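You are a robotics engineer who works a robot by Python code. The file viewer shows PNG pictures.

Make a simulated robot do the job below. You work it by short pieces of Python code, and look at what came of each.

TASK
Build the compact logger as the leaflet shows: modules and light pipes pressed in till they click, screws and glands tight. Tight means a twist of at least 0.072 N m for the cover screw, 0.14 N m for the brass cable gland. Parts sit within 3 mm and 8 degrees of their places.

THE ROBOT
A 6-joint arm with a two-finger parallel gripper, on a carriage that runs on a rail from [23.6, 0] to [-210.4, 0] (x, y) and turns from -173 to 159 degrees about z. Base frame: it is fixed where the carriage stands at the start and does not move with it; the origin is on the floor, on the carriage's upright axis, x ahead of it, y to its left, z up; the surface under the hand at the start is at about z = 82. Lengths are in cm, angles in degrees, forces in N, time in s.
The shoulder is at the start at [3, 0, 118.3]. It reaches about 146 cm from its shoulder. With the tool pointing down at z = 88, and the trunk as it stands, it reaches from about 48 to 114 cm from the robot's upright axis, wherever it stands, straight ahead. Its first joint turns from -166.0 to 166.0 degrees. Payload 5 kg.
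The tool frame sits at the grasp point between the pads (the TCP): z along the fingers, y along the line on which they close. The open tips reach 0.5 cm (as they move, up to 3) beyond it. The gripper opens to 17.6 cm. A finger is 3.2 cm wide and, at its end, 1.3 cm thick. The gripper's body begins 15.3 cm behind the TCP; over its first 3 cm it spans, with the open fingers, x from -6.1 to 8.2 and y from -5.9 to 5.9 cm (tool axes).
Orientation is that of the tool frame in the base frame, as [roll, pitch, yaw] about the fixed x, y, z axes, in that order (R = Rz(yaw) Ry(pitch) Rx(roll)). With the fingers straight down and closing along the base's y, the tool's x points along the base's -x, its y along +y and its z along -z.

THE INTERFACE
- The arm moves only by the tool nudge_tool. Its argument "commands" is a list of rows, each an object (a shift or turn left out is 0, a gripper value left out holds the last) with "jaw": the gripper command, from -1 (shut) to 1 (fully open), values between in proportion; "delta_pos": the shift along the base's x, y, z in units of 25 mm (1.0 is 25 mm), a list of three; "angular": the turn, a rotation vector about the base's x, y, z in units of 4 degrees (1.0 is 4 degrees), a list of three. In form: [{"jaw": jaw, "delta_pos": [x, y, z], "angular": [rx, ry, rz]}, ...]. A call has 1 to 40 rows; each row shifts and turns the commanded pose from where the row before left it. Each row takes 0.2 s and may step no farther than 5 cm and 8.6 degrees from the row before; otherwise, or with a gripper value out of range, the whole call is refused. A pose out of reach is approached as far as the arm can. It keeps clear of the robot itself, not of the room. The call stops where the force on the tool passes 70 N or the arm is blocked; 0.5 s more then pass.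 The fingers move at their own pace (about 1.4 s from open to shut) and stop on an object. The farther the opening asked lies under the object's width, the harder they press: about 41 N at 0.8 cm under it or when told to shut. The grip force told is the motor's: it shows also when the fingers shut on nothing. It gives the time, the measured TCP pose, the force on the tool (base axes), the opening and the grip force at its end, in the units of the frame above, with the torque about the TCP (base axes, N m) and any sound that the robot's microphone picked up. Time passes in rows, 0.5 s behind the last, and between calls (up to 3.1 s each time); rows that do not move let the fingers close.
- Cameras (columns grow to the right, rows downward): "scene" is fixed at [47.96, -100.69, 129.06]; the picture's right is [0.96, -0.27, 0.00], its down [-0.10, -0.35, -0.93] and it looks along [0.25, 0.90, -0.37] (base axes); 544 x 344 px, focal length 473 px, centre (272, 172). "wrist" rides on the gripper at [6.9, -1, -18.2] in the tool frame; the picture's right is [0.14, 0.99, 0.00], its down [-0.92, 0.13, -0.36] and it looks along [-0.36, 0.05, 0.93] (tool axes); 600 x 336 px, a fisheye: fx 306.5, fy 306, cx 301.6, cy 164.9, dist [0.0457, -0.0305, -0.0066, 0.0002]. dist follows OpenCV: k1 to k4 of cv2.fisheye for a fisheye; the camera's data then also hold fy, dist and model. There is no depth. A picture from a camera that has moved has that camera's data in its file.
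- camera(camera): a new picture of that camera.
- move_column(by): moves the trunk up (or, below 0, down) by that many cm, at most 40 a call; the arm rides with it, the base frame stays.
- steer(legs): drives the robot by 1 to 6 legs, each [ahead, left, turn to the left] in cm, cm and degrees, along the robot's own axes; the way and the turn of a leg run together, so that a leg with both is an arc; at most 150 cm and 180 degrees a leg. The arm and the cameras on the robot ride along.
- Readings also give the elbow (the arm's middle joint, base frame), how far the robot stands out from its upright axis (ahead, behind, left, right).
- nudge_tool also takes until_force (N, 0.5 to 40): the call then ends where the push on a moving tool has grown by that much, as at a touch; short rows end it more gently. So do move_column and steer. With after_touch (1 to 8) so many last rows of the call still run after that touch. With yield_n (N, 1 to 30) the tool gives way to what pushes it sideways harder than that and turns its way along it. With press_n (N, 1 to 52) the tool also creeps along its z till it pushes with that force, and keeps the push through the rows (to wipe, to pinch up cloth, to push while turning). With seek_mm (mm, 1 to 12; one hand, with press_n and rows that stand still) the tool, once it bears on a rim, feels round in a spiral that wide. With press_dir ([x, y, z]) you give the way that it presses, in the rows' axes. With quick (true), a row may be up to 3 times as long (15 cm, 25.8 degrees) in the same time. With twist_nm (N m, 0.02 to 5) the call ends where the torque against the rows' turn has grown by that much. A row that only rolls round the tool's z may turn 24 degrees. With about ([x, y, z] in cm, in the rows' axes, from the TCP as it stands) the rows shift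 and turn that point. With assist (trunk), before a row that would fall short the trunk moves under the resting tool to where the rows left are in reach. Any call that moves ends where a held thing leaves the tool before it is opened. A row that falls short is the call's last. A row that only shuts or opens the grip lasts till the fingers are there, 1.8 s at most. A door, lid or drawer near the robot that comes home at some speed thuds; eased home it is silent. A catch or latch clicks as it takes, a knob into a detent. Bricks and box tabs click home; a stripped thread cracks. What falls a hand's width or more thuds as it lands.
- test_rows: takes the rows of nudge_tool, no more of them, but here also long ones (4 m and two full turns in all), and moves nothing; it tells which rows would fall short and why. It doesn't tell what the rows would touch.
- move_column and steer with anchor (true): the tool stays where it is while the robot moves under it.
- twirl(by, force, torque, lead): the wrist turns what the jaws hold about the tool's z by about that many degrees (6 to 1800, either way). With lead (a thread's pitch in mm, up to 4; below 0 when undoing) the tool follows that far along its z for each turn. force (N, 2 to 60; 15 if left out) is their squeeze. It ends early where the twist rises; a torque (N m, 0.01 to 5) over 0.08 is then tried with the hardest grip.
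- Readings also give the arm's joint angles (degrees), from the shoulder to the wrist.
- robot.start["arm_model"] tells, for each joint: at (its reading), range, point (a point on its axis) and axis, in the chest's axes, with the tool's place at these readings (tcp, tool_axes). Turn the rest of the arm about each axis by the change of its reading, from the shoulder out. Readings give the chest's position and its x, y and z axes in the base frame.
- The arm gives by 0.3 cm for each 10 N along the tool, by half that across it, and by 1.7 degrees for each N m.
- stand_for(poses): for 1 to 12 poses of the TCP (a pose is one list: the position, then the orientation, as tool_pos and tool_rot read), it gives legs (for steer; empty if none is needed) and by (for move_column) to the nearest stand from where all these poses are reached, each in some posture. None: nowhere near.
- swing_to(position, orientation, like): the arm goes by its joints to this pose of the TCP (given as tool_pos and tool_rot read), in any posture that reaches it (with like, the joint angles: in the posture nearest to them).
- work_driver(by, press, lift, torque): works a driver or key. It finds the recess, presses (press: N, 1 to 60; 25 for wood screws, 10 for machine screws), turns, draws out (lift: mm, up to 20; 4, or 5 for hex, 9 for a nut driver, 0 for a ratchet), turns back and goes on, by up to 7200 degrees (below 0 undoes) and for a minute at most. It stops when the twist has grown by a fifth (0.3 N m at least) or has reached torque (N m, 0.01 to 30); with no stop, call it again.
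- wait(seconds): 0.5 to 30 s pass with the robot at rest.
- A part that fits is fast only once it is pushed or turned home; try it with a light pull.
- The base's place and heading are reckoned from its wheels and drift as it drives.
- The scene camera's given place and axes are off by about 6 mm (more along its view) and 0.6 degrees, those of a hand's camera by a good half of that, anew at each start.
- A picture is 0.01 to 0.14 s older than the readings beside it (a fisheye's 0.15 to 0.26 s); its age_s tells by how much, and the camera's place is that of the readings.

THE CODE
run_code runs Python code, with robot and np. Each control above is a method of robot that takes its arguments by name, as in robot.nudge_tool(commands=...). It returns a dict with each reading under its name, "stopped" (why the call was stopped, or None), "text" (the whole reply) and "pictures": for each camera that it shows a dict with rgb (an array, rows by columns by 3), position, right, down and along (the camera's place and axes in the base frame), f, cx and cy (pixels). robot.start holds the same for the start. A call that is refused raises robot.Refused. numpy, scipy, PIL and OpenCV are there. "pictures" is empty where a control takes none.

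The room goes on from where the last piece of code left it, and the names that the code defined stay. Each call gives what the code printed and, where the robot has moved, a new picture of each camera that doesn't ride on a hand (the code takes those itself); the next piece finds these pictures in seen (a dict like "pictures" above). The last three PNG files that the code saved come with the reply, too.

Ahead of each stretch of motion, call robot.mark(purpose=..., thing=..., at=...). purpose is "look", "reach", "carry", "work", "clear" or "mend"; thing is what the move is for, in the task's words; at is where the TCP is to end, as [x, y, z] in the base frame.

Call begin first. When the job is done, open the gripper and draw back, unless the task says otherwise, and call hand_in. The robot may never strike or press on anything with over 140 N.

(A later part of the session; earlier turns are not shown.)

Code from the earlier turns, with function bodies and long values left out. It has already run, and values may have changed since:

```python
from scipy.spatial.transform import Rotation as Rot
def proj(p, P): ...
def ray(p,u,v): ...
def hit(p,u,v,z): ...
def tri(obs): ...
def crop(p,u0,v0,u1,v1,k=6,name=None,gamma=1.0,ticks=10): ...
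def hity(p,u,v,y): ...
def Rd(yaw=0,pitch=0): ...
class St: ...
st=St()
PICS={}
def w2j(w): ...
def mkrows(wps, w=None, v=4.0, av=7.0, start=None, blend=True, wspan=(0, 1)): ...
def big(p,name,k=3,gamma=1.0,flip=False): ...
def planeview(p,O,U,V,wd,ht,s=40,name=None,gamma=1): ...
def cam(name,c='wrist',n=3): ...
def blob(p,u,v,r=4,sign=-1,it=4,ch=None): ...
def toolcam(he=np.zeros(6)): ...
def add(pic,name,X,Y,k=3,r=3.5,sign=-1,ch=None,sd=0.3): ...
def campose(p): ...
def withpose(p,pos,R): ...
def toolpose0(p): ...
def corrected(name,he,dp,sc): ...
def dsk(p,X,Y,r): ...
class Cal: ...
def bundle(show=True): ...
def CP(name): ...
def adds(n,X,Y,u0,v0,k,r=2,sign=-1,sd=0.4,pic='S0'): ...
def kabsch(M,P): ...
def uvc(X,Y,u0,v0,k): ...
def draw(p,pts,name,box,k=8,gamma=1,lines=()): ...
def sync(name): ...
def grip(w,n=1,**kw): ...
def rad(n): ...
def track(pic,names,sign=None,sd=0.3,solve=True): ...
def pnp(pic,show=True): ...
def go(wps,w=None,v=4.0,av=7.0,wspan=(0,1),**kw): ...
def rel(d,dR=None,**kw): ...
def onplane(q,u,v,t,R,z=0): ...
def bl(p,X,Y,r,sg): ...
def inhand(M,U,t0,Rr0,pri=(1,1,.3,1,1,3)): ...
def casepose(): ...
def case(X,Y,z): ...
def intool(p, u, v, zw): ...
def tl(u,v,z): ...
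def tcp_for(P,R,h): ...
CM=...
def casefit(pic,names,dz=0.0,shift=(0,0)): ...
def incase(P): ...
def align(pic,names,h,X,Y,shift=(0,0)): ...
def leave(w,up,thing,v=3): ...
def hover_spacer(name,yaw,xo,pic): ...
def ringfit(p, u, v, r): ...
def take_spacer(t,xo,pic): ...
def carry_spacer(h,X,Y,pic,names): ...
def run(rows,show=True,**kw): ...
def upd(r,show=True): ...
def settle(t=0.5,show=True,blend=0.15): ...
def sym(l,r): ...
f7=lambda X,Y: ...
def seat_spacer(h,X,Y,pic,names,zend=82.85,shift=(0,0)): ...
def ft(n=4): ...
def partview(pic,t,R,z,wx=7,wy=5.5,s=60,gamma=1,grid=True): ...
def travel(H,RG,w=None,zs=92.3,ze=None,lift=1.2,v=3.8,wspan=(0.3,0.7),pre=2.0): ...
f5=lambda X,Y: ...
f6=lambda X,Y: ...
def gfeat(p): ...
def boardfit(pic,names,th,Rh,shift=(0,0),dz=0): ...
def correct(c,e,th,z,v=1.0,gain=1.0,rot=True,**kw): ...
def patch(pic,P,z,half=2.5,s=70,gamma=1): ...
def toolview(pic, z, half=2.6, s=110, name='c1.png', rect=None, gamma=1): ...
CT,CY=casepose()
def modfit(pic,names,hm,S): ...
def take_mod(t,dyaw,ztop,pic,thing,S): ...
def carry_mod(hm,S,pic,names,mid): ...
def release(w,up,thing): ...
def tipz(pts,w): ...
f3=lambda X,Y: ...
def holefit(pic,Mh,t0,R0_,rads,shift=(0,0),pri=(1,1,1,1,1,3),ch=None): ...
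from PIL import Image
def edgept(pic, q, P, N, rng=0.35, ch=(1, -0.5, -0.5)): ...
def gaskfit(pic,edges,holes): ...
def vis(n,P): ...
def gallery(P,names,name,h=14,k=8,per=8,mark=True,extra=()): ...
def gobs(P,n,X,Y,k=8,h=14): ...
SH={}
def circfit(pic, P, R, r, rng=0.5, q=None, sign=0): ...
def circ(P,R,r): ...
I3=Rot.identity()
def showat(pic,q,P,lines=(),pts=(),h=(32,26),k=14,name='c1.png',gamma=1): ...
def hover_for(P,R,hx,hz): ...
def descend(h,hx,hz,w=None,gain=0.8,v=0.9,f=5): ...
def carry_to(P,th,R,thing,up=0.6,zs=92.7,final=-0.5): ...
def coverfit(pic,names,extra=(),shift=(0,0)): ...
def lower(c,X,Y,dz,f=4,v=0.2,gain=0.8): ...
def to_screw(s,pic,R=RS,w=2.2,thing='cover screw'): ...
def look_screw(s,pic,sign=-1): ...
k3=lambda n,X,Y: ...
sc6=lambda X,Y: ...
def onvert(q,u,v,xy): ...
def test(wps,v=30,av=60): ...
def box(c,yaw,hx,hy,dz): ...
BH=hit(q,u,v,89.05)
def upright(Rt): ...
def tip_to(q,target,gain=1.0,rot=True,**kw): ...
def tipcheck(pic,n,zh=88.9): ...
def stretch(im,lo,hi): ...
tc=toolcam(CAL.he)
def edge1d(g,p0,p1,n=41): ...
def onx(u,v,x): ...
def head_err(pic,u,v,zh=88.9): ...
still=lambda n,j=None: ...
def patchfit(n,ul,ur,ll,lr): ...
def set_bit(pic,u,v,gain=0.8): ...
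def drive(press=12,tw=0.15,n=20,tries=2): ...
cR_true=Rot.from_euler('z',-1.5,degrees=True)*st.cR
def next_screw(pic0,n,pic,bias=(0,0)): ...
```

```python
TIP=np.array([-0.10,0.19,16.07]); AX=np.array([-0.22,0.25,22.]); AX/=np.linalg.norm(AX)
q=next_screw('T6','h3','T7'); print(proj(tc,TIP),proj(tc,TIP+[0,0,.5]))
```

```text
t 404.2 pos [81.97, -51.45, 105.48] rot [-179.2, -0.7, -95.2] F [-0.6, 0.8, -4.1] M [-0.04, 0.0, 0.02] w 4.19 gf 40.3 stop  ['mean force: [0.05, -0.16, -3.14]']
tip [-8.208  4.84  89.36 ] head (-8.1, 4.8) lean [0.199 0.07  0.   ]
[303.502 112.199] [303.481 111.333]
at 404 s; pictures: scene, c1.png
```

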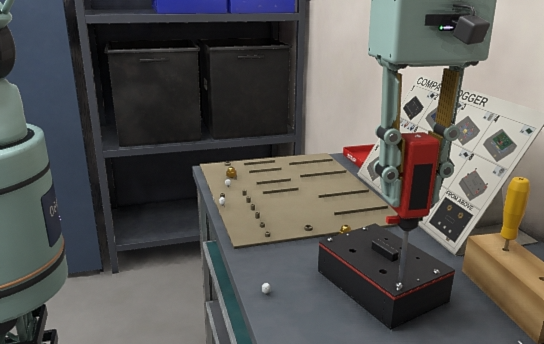

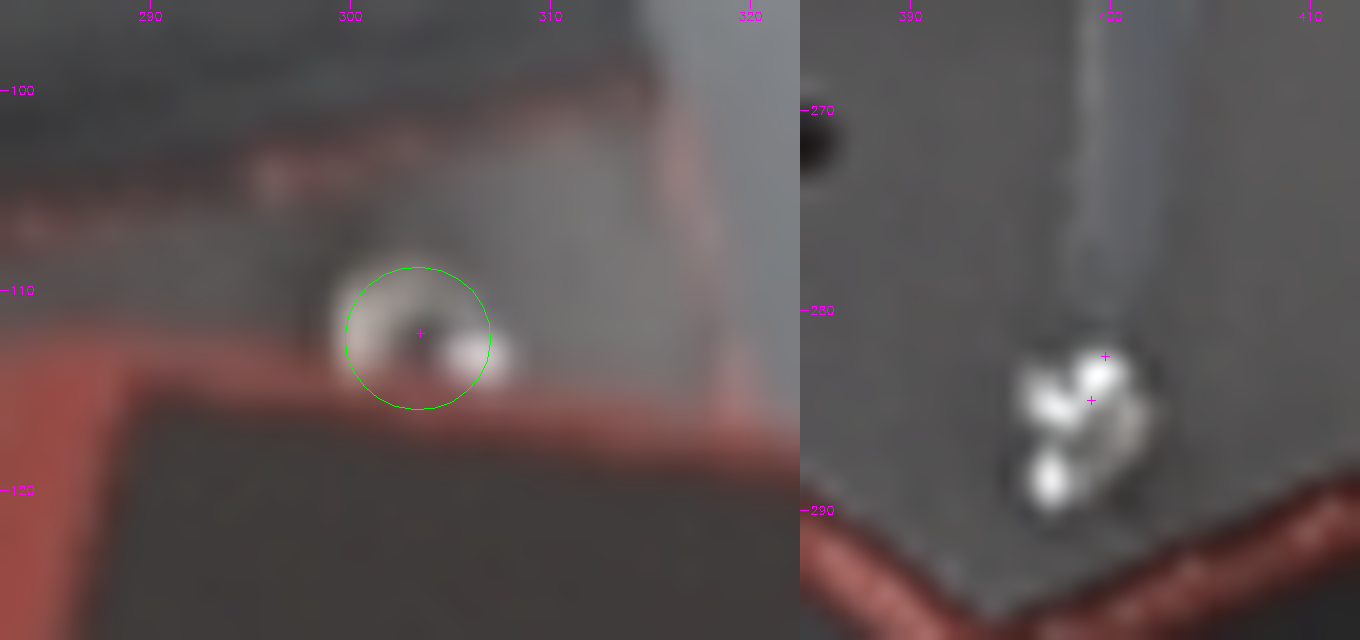

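```python
set_bit('T7',303.4,112.4,gain=1.0)
q=tipcheck('T8','h3')
```

```text
head [-8.103  4.801 88.9  ] err base [ 0.009  0.111 -0.46 ]
t 406.3 pos [81.93, -51.26, 104.56] rot [-179.1, -1.0, -95.2] F [0.3, -0.2, -2.3] M [-0.05, -0.03, 0.02] w 4.19 gf 40.0 stop stopped in row 8: the force on the tool changed by as much as was aske []
t 406.8 pos [81.89, -51.24, 104.74] rot [-178.9, -1.0, -95.2] F [1.0, -0.6, -3.2] M [-0.07, -0.27, -0.01] w 4.19 gf 39.9 stop  ['mean force: [0.38, -0.74, -2.63]']
tip [-8.049  4.847 88.605] head (-8.1, 4.8) lean [0.298 0.374 0.   ]
at 407 s; pictures: scene, c1.png
```

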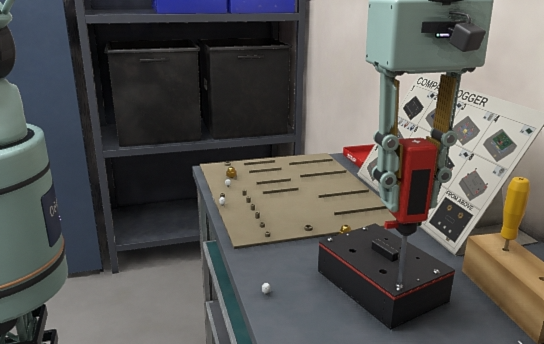

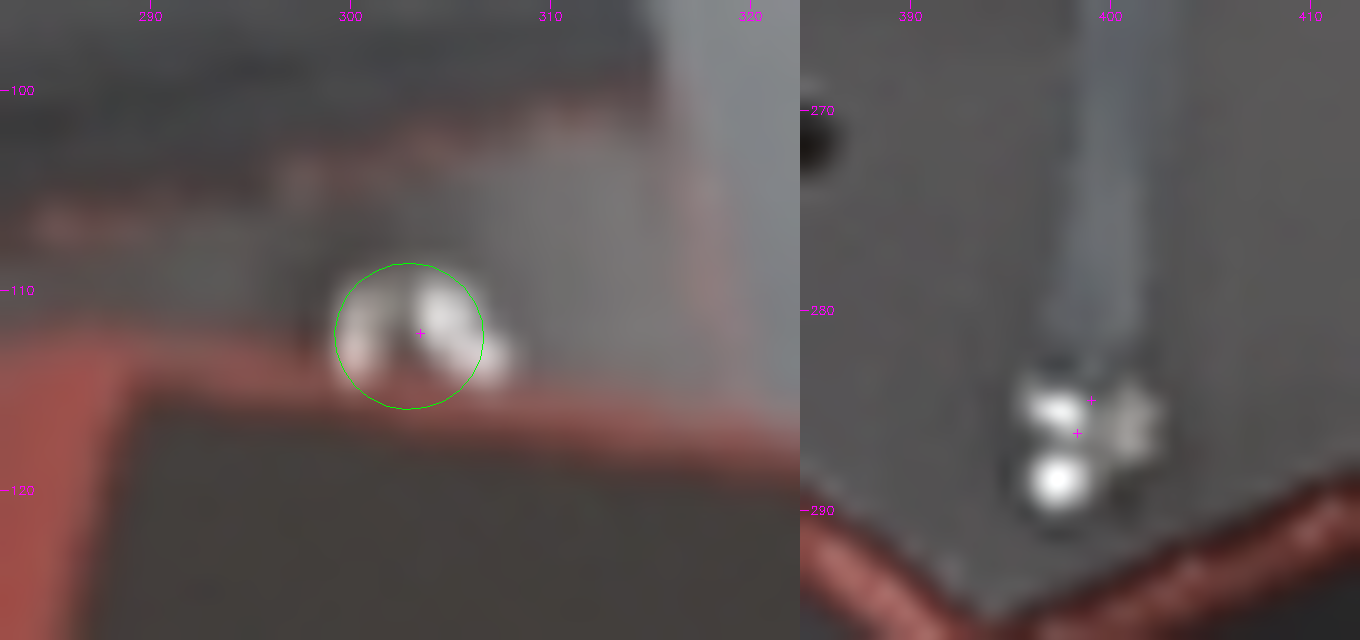

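```python
drive(n=32)
q=tipcheck('T9','h3',88.55); print(blob(PICS['T9'],301,204,15,1,ch=(0,.5,.5)))
crop(PICS['T9s'],305,215,465,335,k=8,name='c2.png',gamma=0.6)
```

```text
t 412.2 pos [81.97, -51.34, 104.28] rot [-179.4, -0.9, -97.1] F [1.2, 0.1, -1.1] M [-0.02, -0.1, 0.04] w 4.19 gf 40.0 stop stopped in row 25: the torque grew by the amount asked; the commanded  []
   sank 0.46 stopped in row 25: the torque grew by the amount asked; the commanded pose is now the measured one
t 413.5 pos [82.05, -51.31, 106.06] rot [-179.5, -0.7, -97.1] F [-0.1, -0.2, -4.0] M [-0.02, -0.02, -0.01] w 4.19 gf 40.2 stop  ['mean force: [0.26, 0.13, -3.09]']
tip [-8.005  4.818 90.024] head (-8.1, 4.8) lean [ 0.121 -0.177  0.   ]
(301.10352139858435, 204.59825787029803)
at 413 s; pictures: scene, c1.png, c2.png
```

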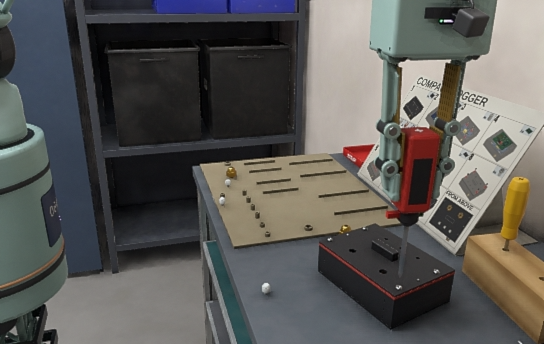

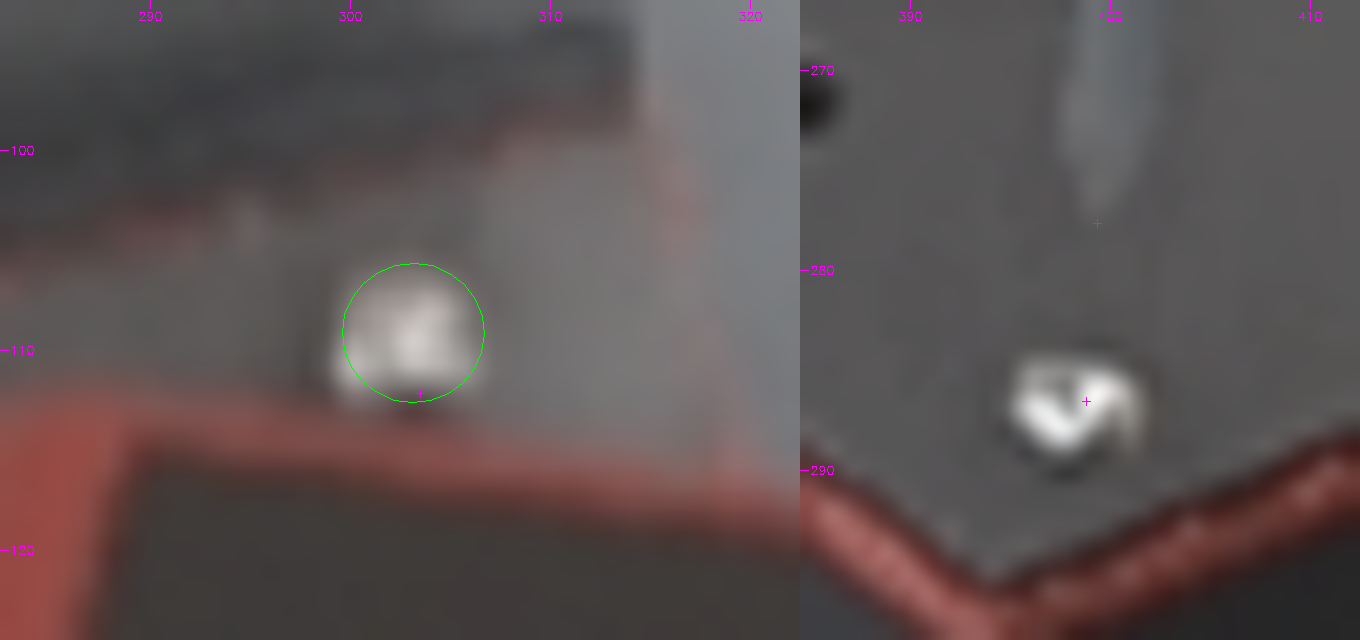

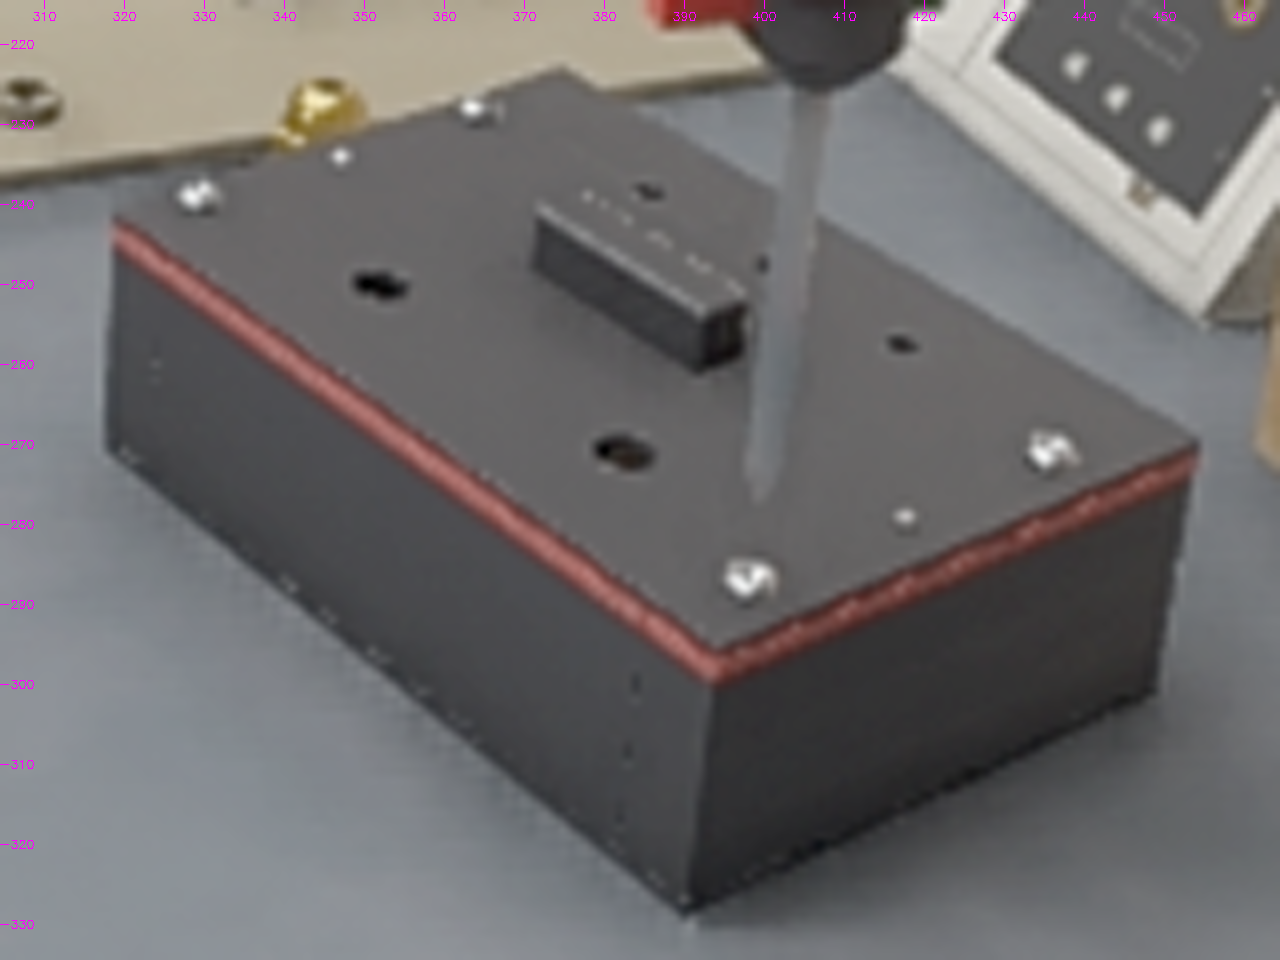

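```python
for n in ('R6','R10','R12','T9'):
    q=CP(n); u,v=proj(q,BH); u,v=blob(PICS[n],u,v,6.5,-1); print(n,hit(q,u,v,89.05))
q=CP('T9'); p,R=tip_to(q,np.array([103.38,-55.66,89.9])); R=Rot.from_euler('z',-94.9-st.last['tool_rot'][2],degrees=True)*R
robot.mark(purpose='carry',thing='electric driver',at=[float(p[0]),float(p[1]),98.5])
c=st.cmd.copy(); u=p-c; u[2]=0; u/=np.linalg.norm(u)
go([(np.r_[(c+u*1.5)[:2],107.4],R),(np.r_[(p-u*1.5)[:2],107.4],R),(p+[0,0,0.4],R),(p,R)],v=2.8); settle()
cam('T10',n=6); q=CP('T10'); tip=q['t']+q['Rt'].apply(TIP); print(tip)
showat('T10',q,tip,[circ(BH,I3,.43)],[tip,np.r_[tip[:2],89.05]],h=(25,20),k=22)
```

```text
R6 [103.406 -55.764  89.05 ]
R10 [103.45  -55.703  89.05 ]
R12 [103.432 -55.615  89.05 ]
T9 [103.336 -55.613  89.05 ]
t 416.1 pos [103.33, -55.91, 105.9] rot [-179.2, -0.6, -94.7] F [-0.3, 0.6, -2.7] M [0.0, 0.02, 0.03] w 4.19 gf 39.3 stop  []
t 416.6 pos [103.33, -55.91, 105.91] rot [-179.2, -0.6, -94.7] F [0.0, -0.9, -3.2] M [0.02, 0.02, 0.02] w 4.19 gf 40.1 stop  ['mean force: [0.0, -0.02, -2.99]']
[103.403 -55.878  89.951]
at 417 s; pictures: scene, c1.png
```

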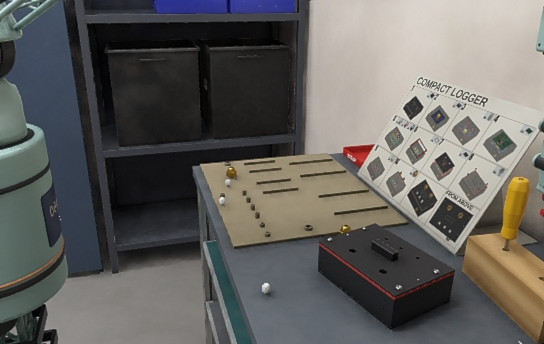

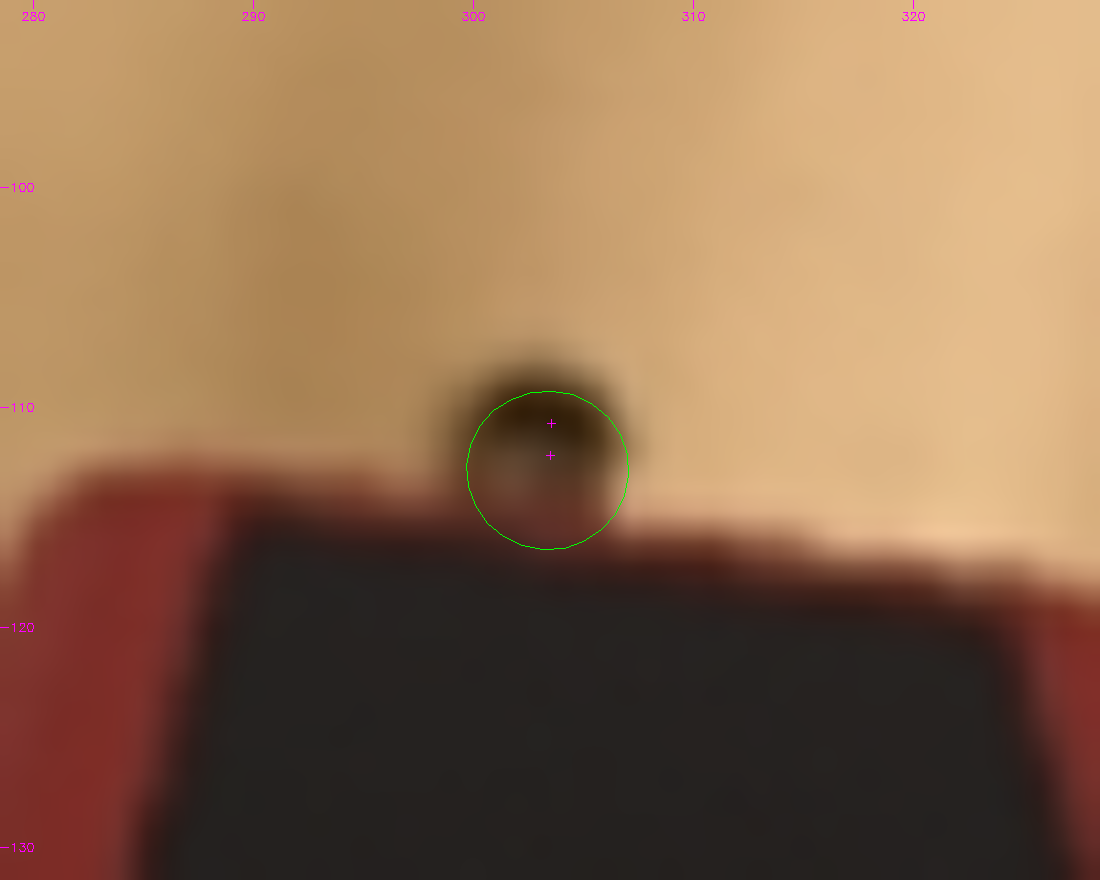

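```python
e=hit(q,302.9,111.9,89.05)-tip; print(e); d=np.r_[e[:2]*0.9,0]
go([(st.cmd+d+[0,0,-0.5],st.cR),(np.r_[(st.cmd+d)[:2],98.3],st.cR)],v=0.5,until_force=5); settle()
cam('T11'); big(PICS['T11'],'c1.png')
```

```text
[ 0.068  0.142 -0.901]
t 420.5 pos [103.35, -55.75, 98.53] rot [-179.1, -0.6, -94.7] F [1.2, -0.5, 2.3] M [0.05, -0.01, -0.01] w 4.19 gf 39.9 stop  []
t 421.0 pos [103.34, -55.74, 98.53] rot [-179.1, -0.6, -94.7] F [-1.0, -0.2, 2.7] M [-0.02, -0.02, -0.02] w 4.19 gf 39.6 stop  ['mean force: [0.19, -0.16, 2.08]']
at 421 s; pictures: scene, c1.png
```

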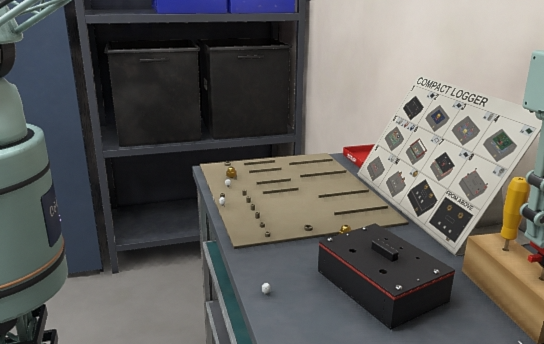

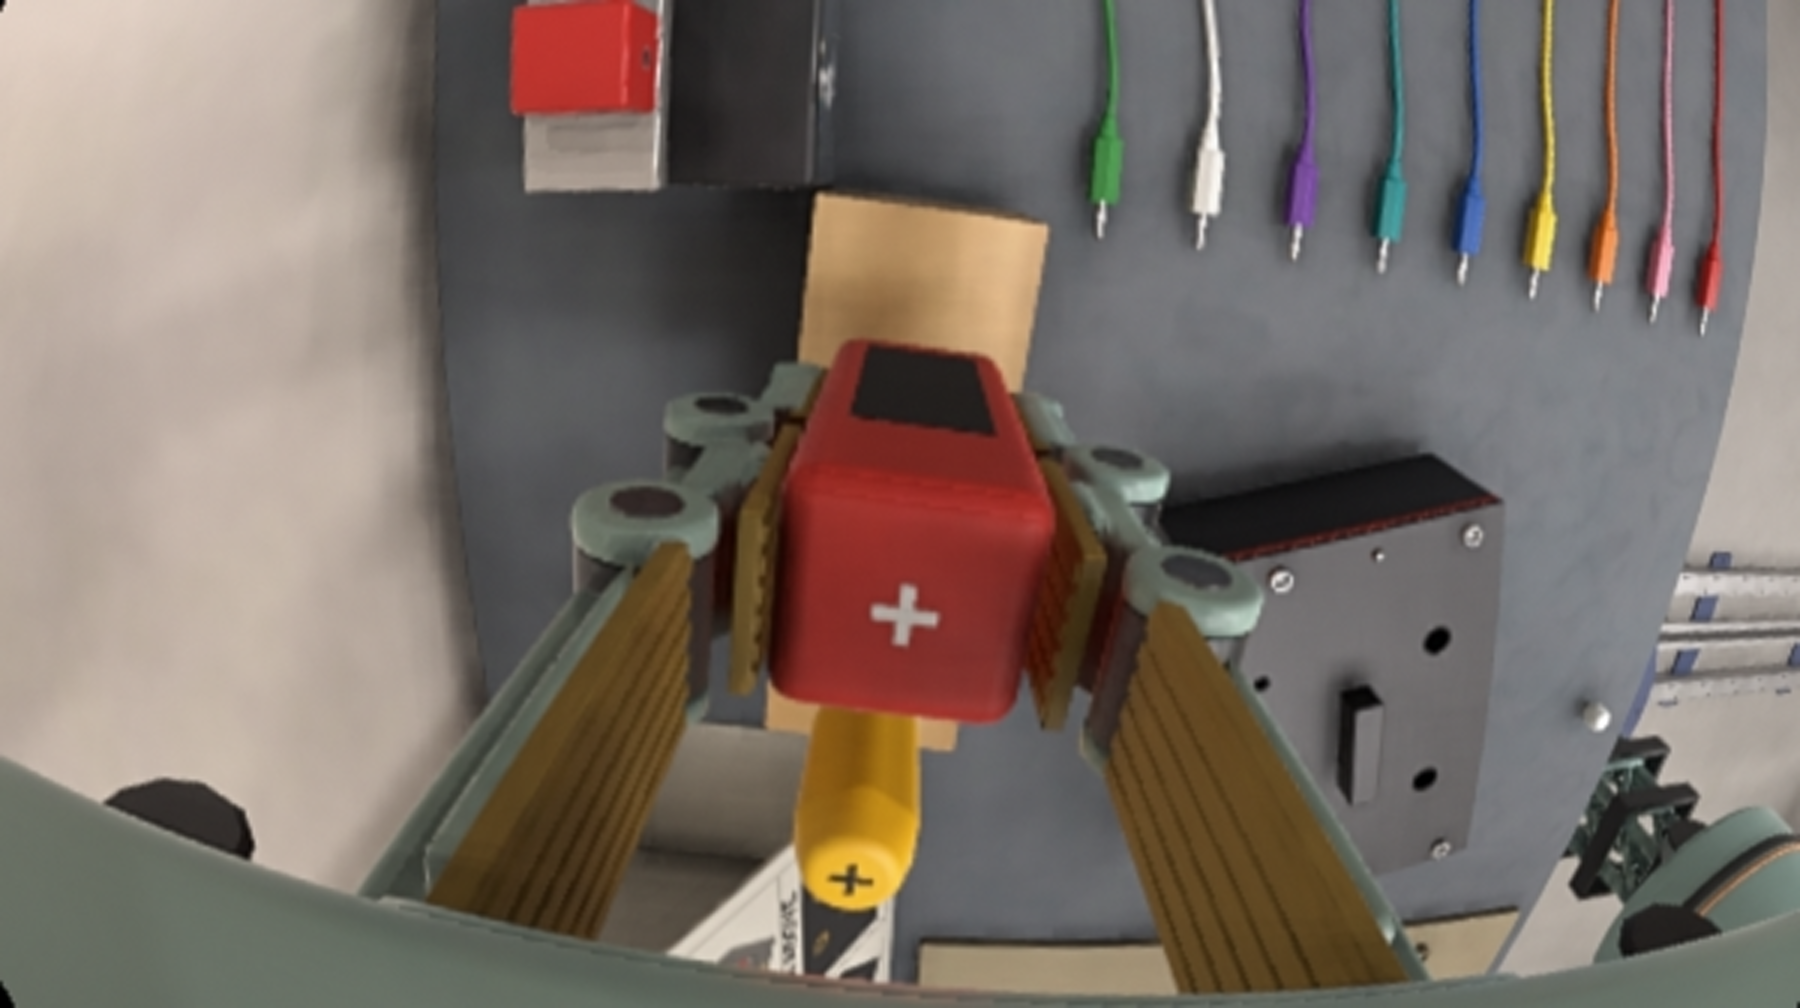

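```python
leave(5.8,10,'electric driver'); settle()
PG={'l1':(65.3,-38.5,83.3),'l2':(64.41,-5.93,84.1),'l3':(67.6,4.3,84.1)}
cam('T12s','scene',n=8)
n1=['A5','A8','D3','K4','K9','V3','V6','X1','X2','X4','Y1','Y2','Y5','B4','B6','T12s']
n2=['W0','A1','A2','A3','A4','D1','G1','G2','M1','O1','V1','V2','Y1','Y4','Z1','Q1','Q2','T12s']
gallery(PG['l1'],n1,'c1.png',h=18,k=6); gallery(PG['l2'],n2,'c2.png',h=18,k=6); gallery(PG['l3'],n2,'c3.png',h=18,k=6)
```

```text
t 422.8 pos [103.34, -55.74, 98.54] rot [-179.1, -0.6, -94.7] F [0.0, 0.5, 0.1] M [0.03, -0.03, 0.0] w 5.84 gf 0.0 stop  ['mean force: [0.07, 0.22, -0.1]']
at 423 s; pictures: scene, c1.png, c2.png, c3.png
```

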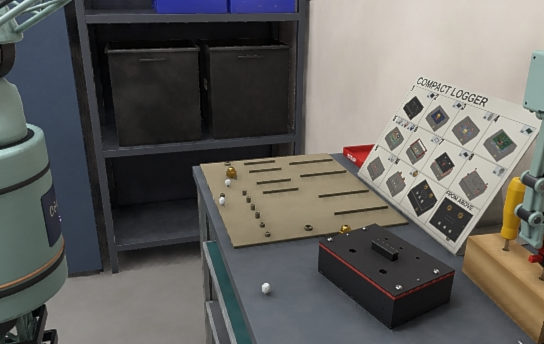

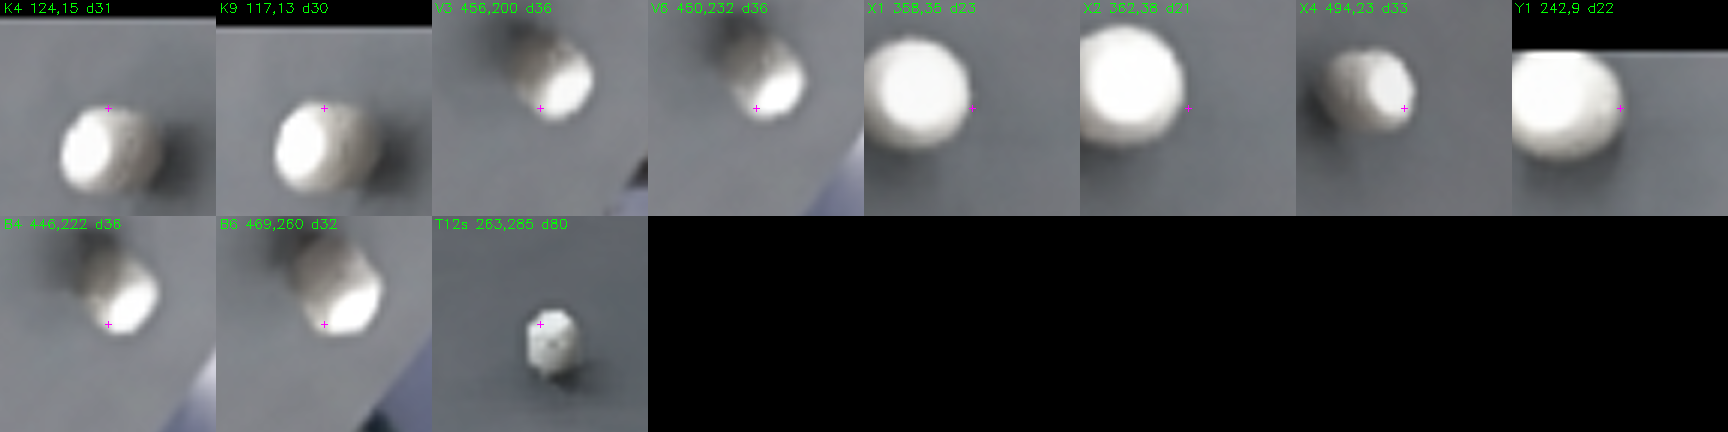

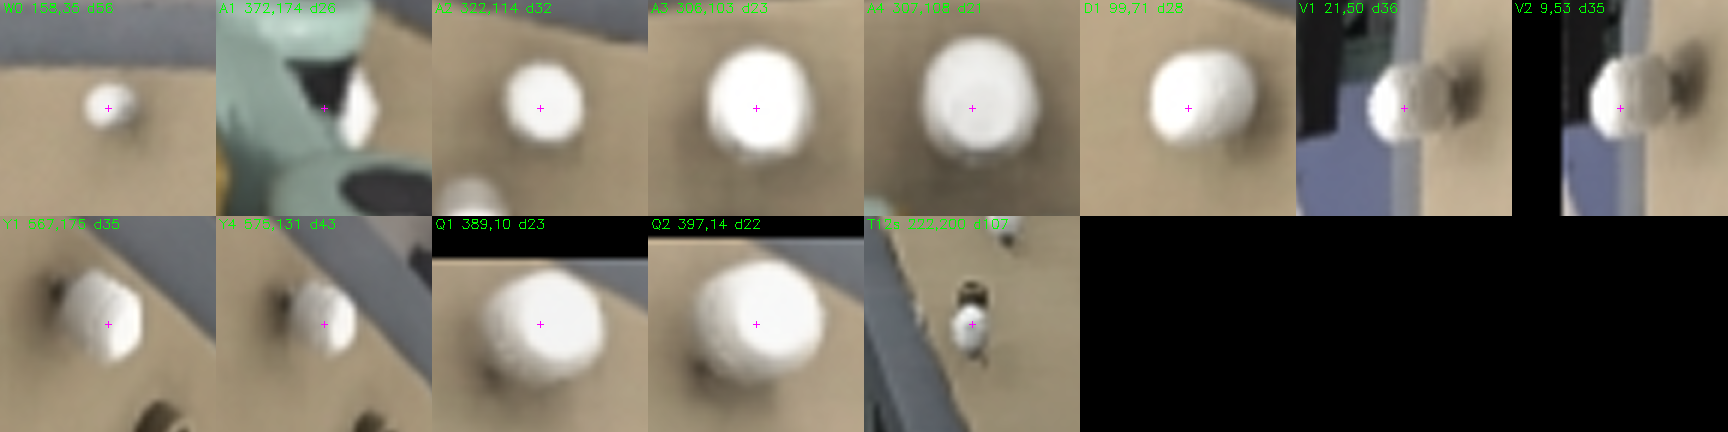

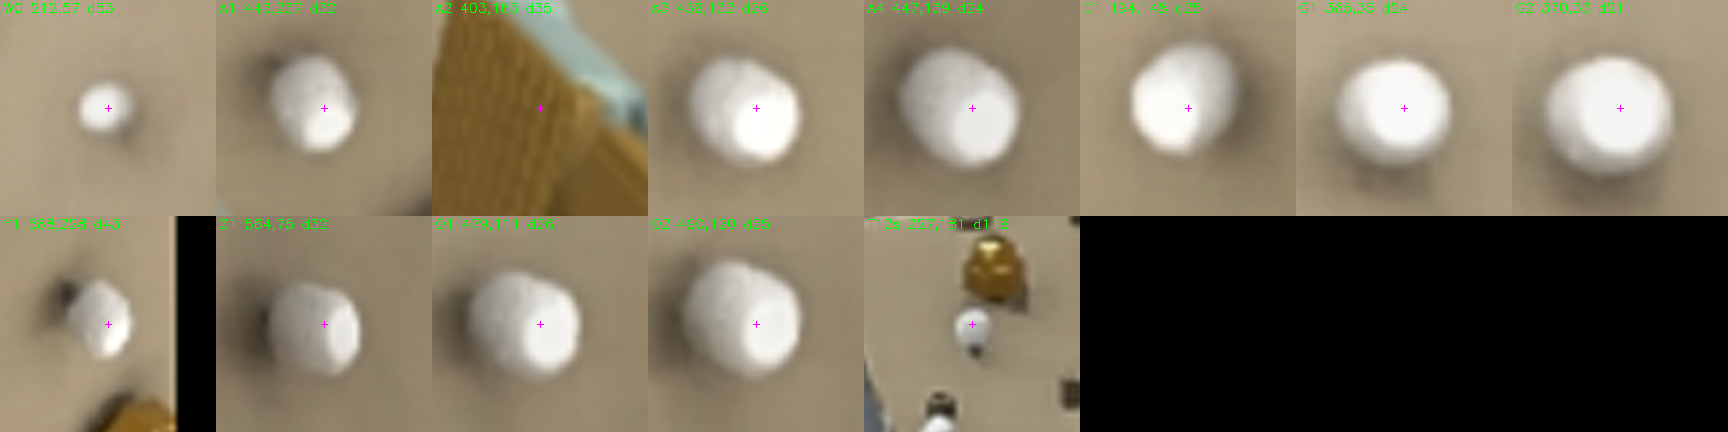

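```python
O={'l1':[('K4',86,151),('K9',300,147),('V3',565,93),('V6',780,93),('X1',914,88),('X2',1126,78),('X4',1391,89),('B4',131,306),('B6',352,308),('T12s',554,316)],
'l2':[('A3',760,108),('A4',979,108),('D1',1178,104),('V1',1384,108),('Y1',123,336),('Y4',340,328),('Q1',556,316),('Q2',778,309),('T12s',971,313)],
'l3':[('A1',327,127),('A3',766,123),('A4',982,128),('D1',1165,116),('G1',1401,103),('G2',1618,104),('Z1',344,335),('Q1',550,333),('Q2',771,328),('Y1',117,332)]}
for s in O:
    X,res=tri([gobs(PG[s],*o,k=6,h=18) for o in O[s]]); SH[s]=X; print(s,X,np.abs(res).max(1))
def gal2(s,names):
    P=SH[s]; return gallery(P-[0,0,.7],names,None,h=16,k=9,per=6,mark=False,extra=[P-[0,0,d] for d in (0,.4,.8,1.2,1.6,2.0)])
Image.fromarray(np.vstack([gal2('l1',['K9','V6','B6','X4','T11','T12s']),gal2('l2',['V1','V2','Y1','Y4','Q2','T12s']),gal2('l3',['A1','Z1','Q2','Y1','Y4','T12s'])])).save('c1.png')
Image.fromarray(np.hstack([crop(PICS['V2'],495,70,555,120,k=14),crop(PICS['V2'],460,220,520,270,k=14)])).save('c2.png')
```

```text
l1 [ 65.461 -39.175  83.852] [0.39 1.   0.78 0.35 1.29 2.38 0.61 0.29 0.66 0.68]
l2 [64.334 -5.874 84.52 ] [0.11 0.3  0.55 0.21 0.77 0.   0.14 1.32 0.27]
l3 [67.637  4.179 84.607] [0.32 0.52 0.68 0.54 0.72 0.5  1.35 0.39 0.72 0.78]
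at 423 s; pictures: c1.png, c2.png
```

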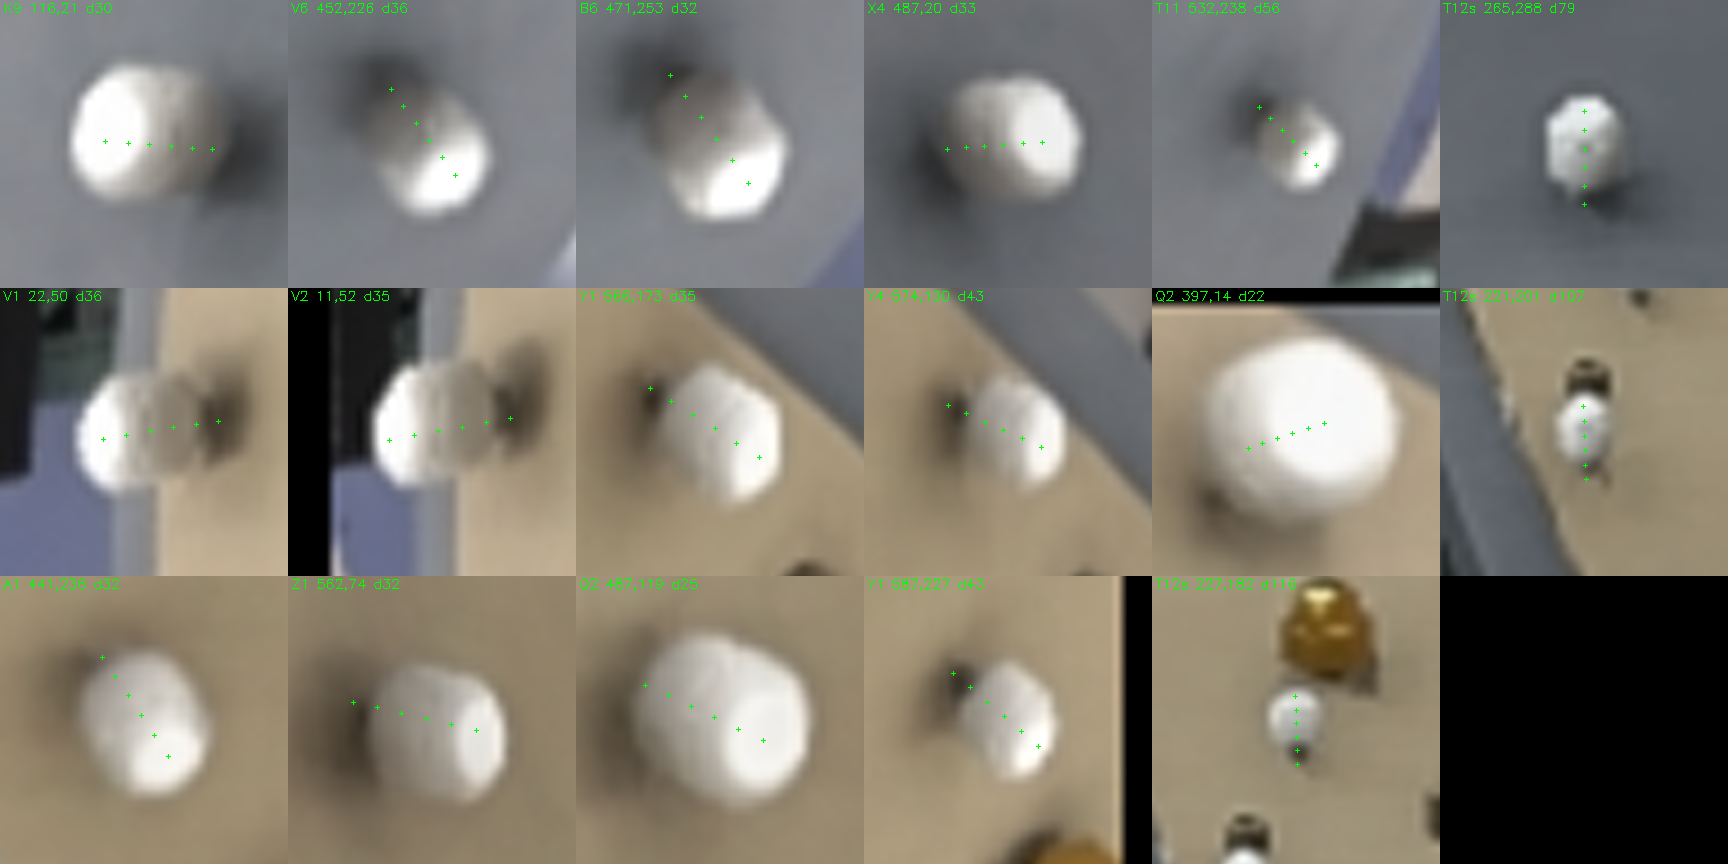

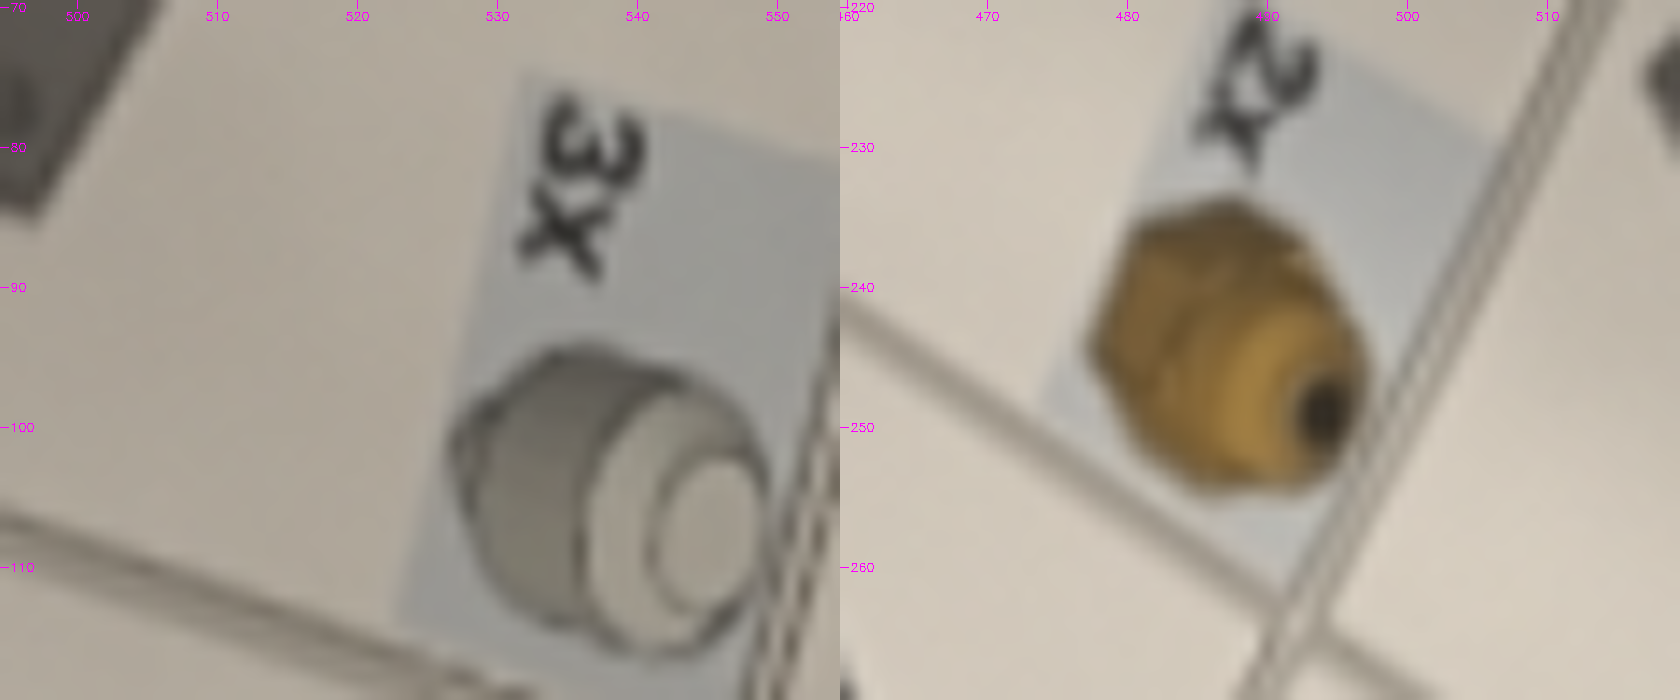

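```python
RL=Rd(CY); ZP=1.95
SH['l1'][2]=83.82; SH['l2'][2]=84.57; SH['l3'][2]=84.6
G=hover_for(SH['l1'],RL,0.3,ZP); robot.mark(purpose='reach',thing='light pipe',at=G.tolist())
c=st.cmd.copy(); H=G+[0,0,1.5]
go([(np.r_[c[:2],107.4],st.cR),(np.array([101.8,-55.2,108.6]),st.cR),(np.array([94,-52,108.2]),Rd(88)),(np.r_[H[:2]+[3,-1],94.5],RL),(np.r_[H[:2],91],RL),(H,RL)],w=2.8,v=3.6,wspan=(0.4,0.8)); settle()
def look_pipe(s,pic,rng=0.6):
    cam(pic); q=CP(pic); P,scr=circfit(pic,SH[s]-[0,0,.55],I3,0.72,rng,sign=1); P=P+[0,0,.55]; h=q['Rt'].inv().apply(P-q['t']); print(s,P,'was',SH[s],'in tool',h,scr)
    showat(pic,q,P,[circ(P,I3,.5),circ(P-[0,0,.3],I3,.7),circ(P-[0,0,1.2],I3,.7)],[P],h=(35,28),k=15,gamma=1.5); return P,h
P,h=look_pipe('l1','P1')
```

```text
t 427.0 pos [65.31, -38.98, 87.11] rot [-179.6, -0.2, -70.1] F [0.4, 0.1, -0.9] M [-0.01, -0.06, 0.03] w 2.81 gf 0.0 stop  []
t 427.5 pos [65.32, -38.96, 87.11] rot [-179.6, -0.3, -70.1] F [-0.4, -0.3, 0.0] M [0.0, -0.02, 0.02] w 2.81 gf 0.1 stop  ['mean force: [-0.17, -0.16, 0.1]']
l1 [ 65.381 -39.105  83.82 ] was [ 65.461 -39.175  83.82 ] in tool [0.226 0.136 3.32 ] 25.818783
at 427 s; pictures: scene, c1.png
```

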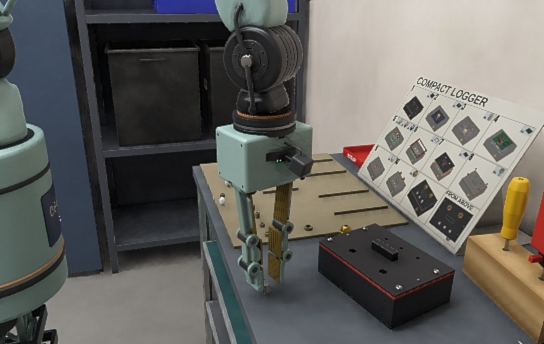

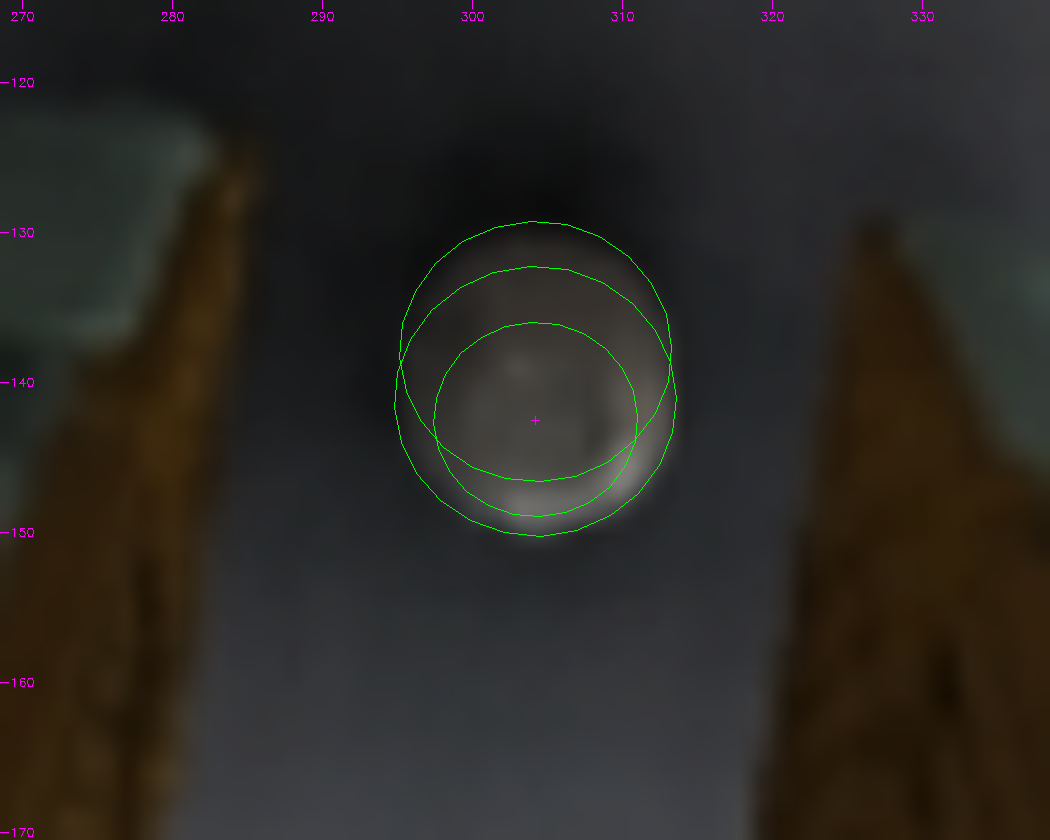

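```python
st.cR=st.R
def look_pipe(s,pic,rng=0.6):
    cam(pic); q=CP(pic); P,scr=circfit(pic,SH[s]-[0,0,.5],I3,0.72,rng,sign=1); P=P+[0,0,.5]; h=q['Rt'].inv().apply(P-q['t']); print(s,P,'was',SH[s],'in tool',h,scr)
    showat(pic,q,P,[circ(P-[0,0,.25],I3,.7),circ(P-[0,0,1.0],I3,.7)],[P],h=(30,24),k=17,gamma=0.7); return P,h
descend(h,0.35,ZP+0.05,w=2.3)
P,h=look_pipe('l1','P2')
if abs(h[1])<0.15:
    grip(0.5); settle(); P,h=look_pipe('l1','P3',0.3)
```

```text
t 429.1 pos [65.13, -38.88, 85.7] rot [-179.6, -0.2, -70.1] F [-0.4, -0.6, 0.1] M [0.0, -0.04, 0.02] w 2.37 gf 0.1 stop  ['mean force: [-0.07, 0.18, 0.06]']
l1 [ 65.521 -39.185  83.82 ] was [ 65.461 -39.175  83.82 ] in tool [ 0.454 -0.015  1.882] 19.483562
t 429.9 pos [65.12, -38.88, 85.7] rot [-179.6, -0.2, -70.1] F [-0.7, -0.1, 0.0] M [-0.02, 0.01, 0.0] w 1.27 gf 32.7 stop  ['mean force: [-0.08, 0.05, -0.02]']
t 430.4 pos [65.12, -38.88, 85.7] rot [-179.6, -0.2, -70.1] F [0.2, 0.1, -0.1] M [0.0, 0.01, 0.0] w 1.27 gf 33.2 stop  ['mean force: [0.25, 0.39, 0.0]']
l1 [ 65.471 -39.135  83.82 ] was [ 65.461 -39.175  83.82 ] in tool [0.393 0.009 1.882] 12.543809
at 430 s; pictures: scene, c1.png
```

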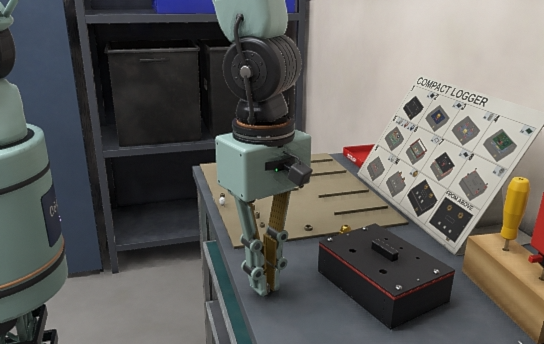

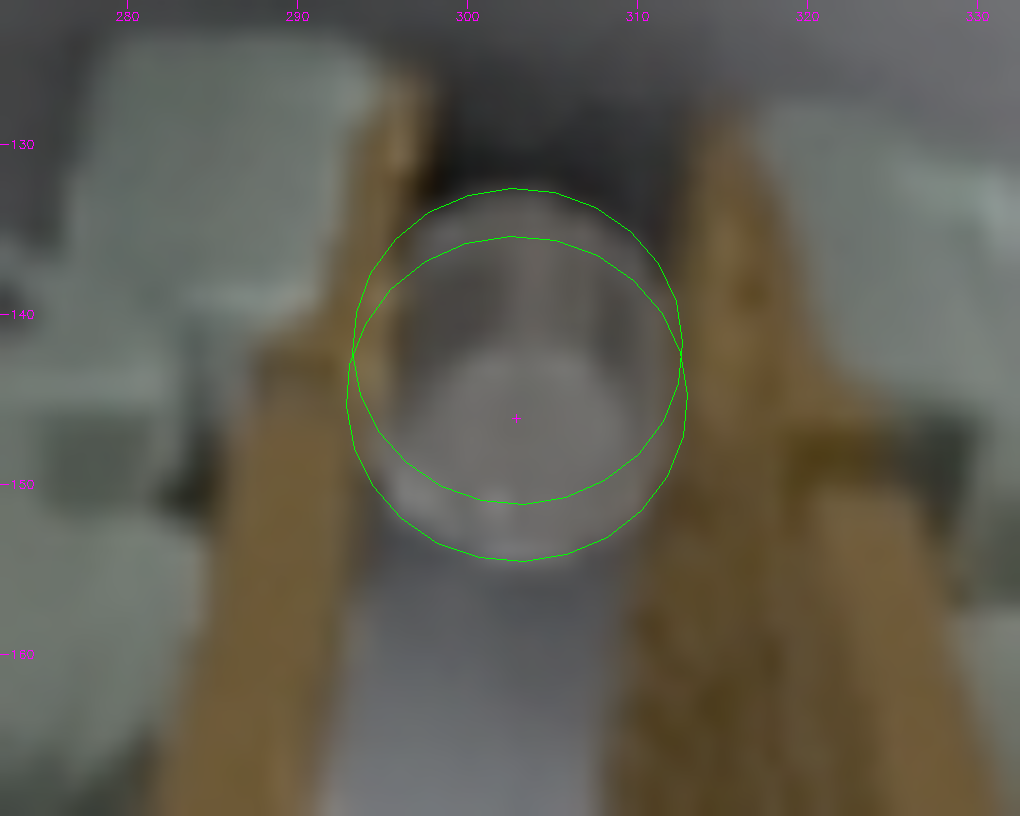

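```python
ht=tl(303.2,147.2,1.88); print(ht); th=np.array([ht[0],ht[1],3.88])
carry_to(case(*CM['L1']),th,RL,'light pipe',up=0.5,zs=93.6,final=-0.7)
cam('P4'); big(PICS['P4'],'c2.png',gamma=0.7)
q=coverfit('P4',['L2','L3','G2','G1','d2'])
Pt=q['t']+q['Rt'].apply(th); print(incase(Pt),st.R.as_euler('xyz',degrees=True))
showat('P4',q,Pt,[circ(case(*CM[n]),I3,.3) for n in ('L1','L2')]+[circ(Pt+[0,0,2],I3,.4)],[Pt],h=(35,50),k=10,gamma=0.7)
```

```text
[0.32  0.041 1.88 ]
t 434.0 pos [87.84, -37.33, 92.49] rot [179.9, 0.1, -74.4] F [0.5, 0.4, 1.0] M [-0.01, 0.01, 0.02] w 1.27 gf 32.6 stop  ['mean force: [-0.09, 0.16, -0.24]']
P4 dp [-0.137 -0.068 -0.037  0.019 -0.004  0.137] res {'L2': [0.2, 0.2], 'L3': [0.1, -0.1], 'G2': [-0.0, -0.0], 'G1': [-0.0, -0.1], 'd2': [-1.5, 0.0]}
[ 3.632 -4.366 88.514] [179.9   0.1 -74.4]
at 434 s; pictures: scene, c2.png, c1.png
```

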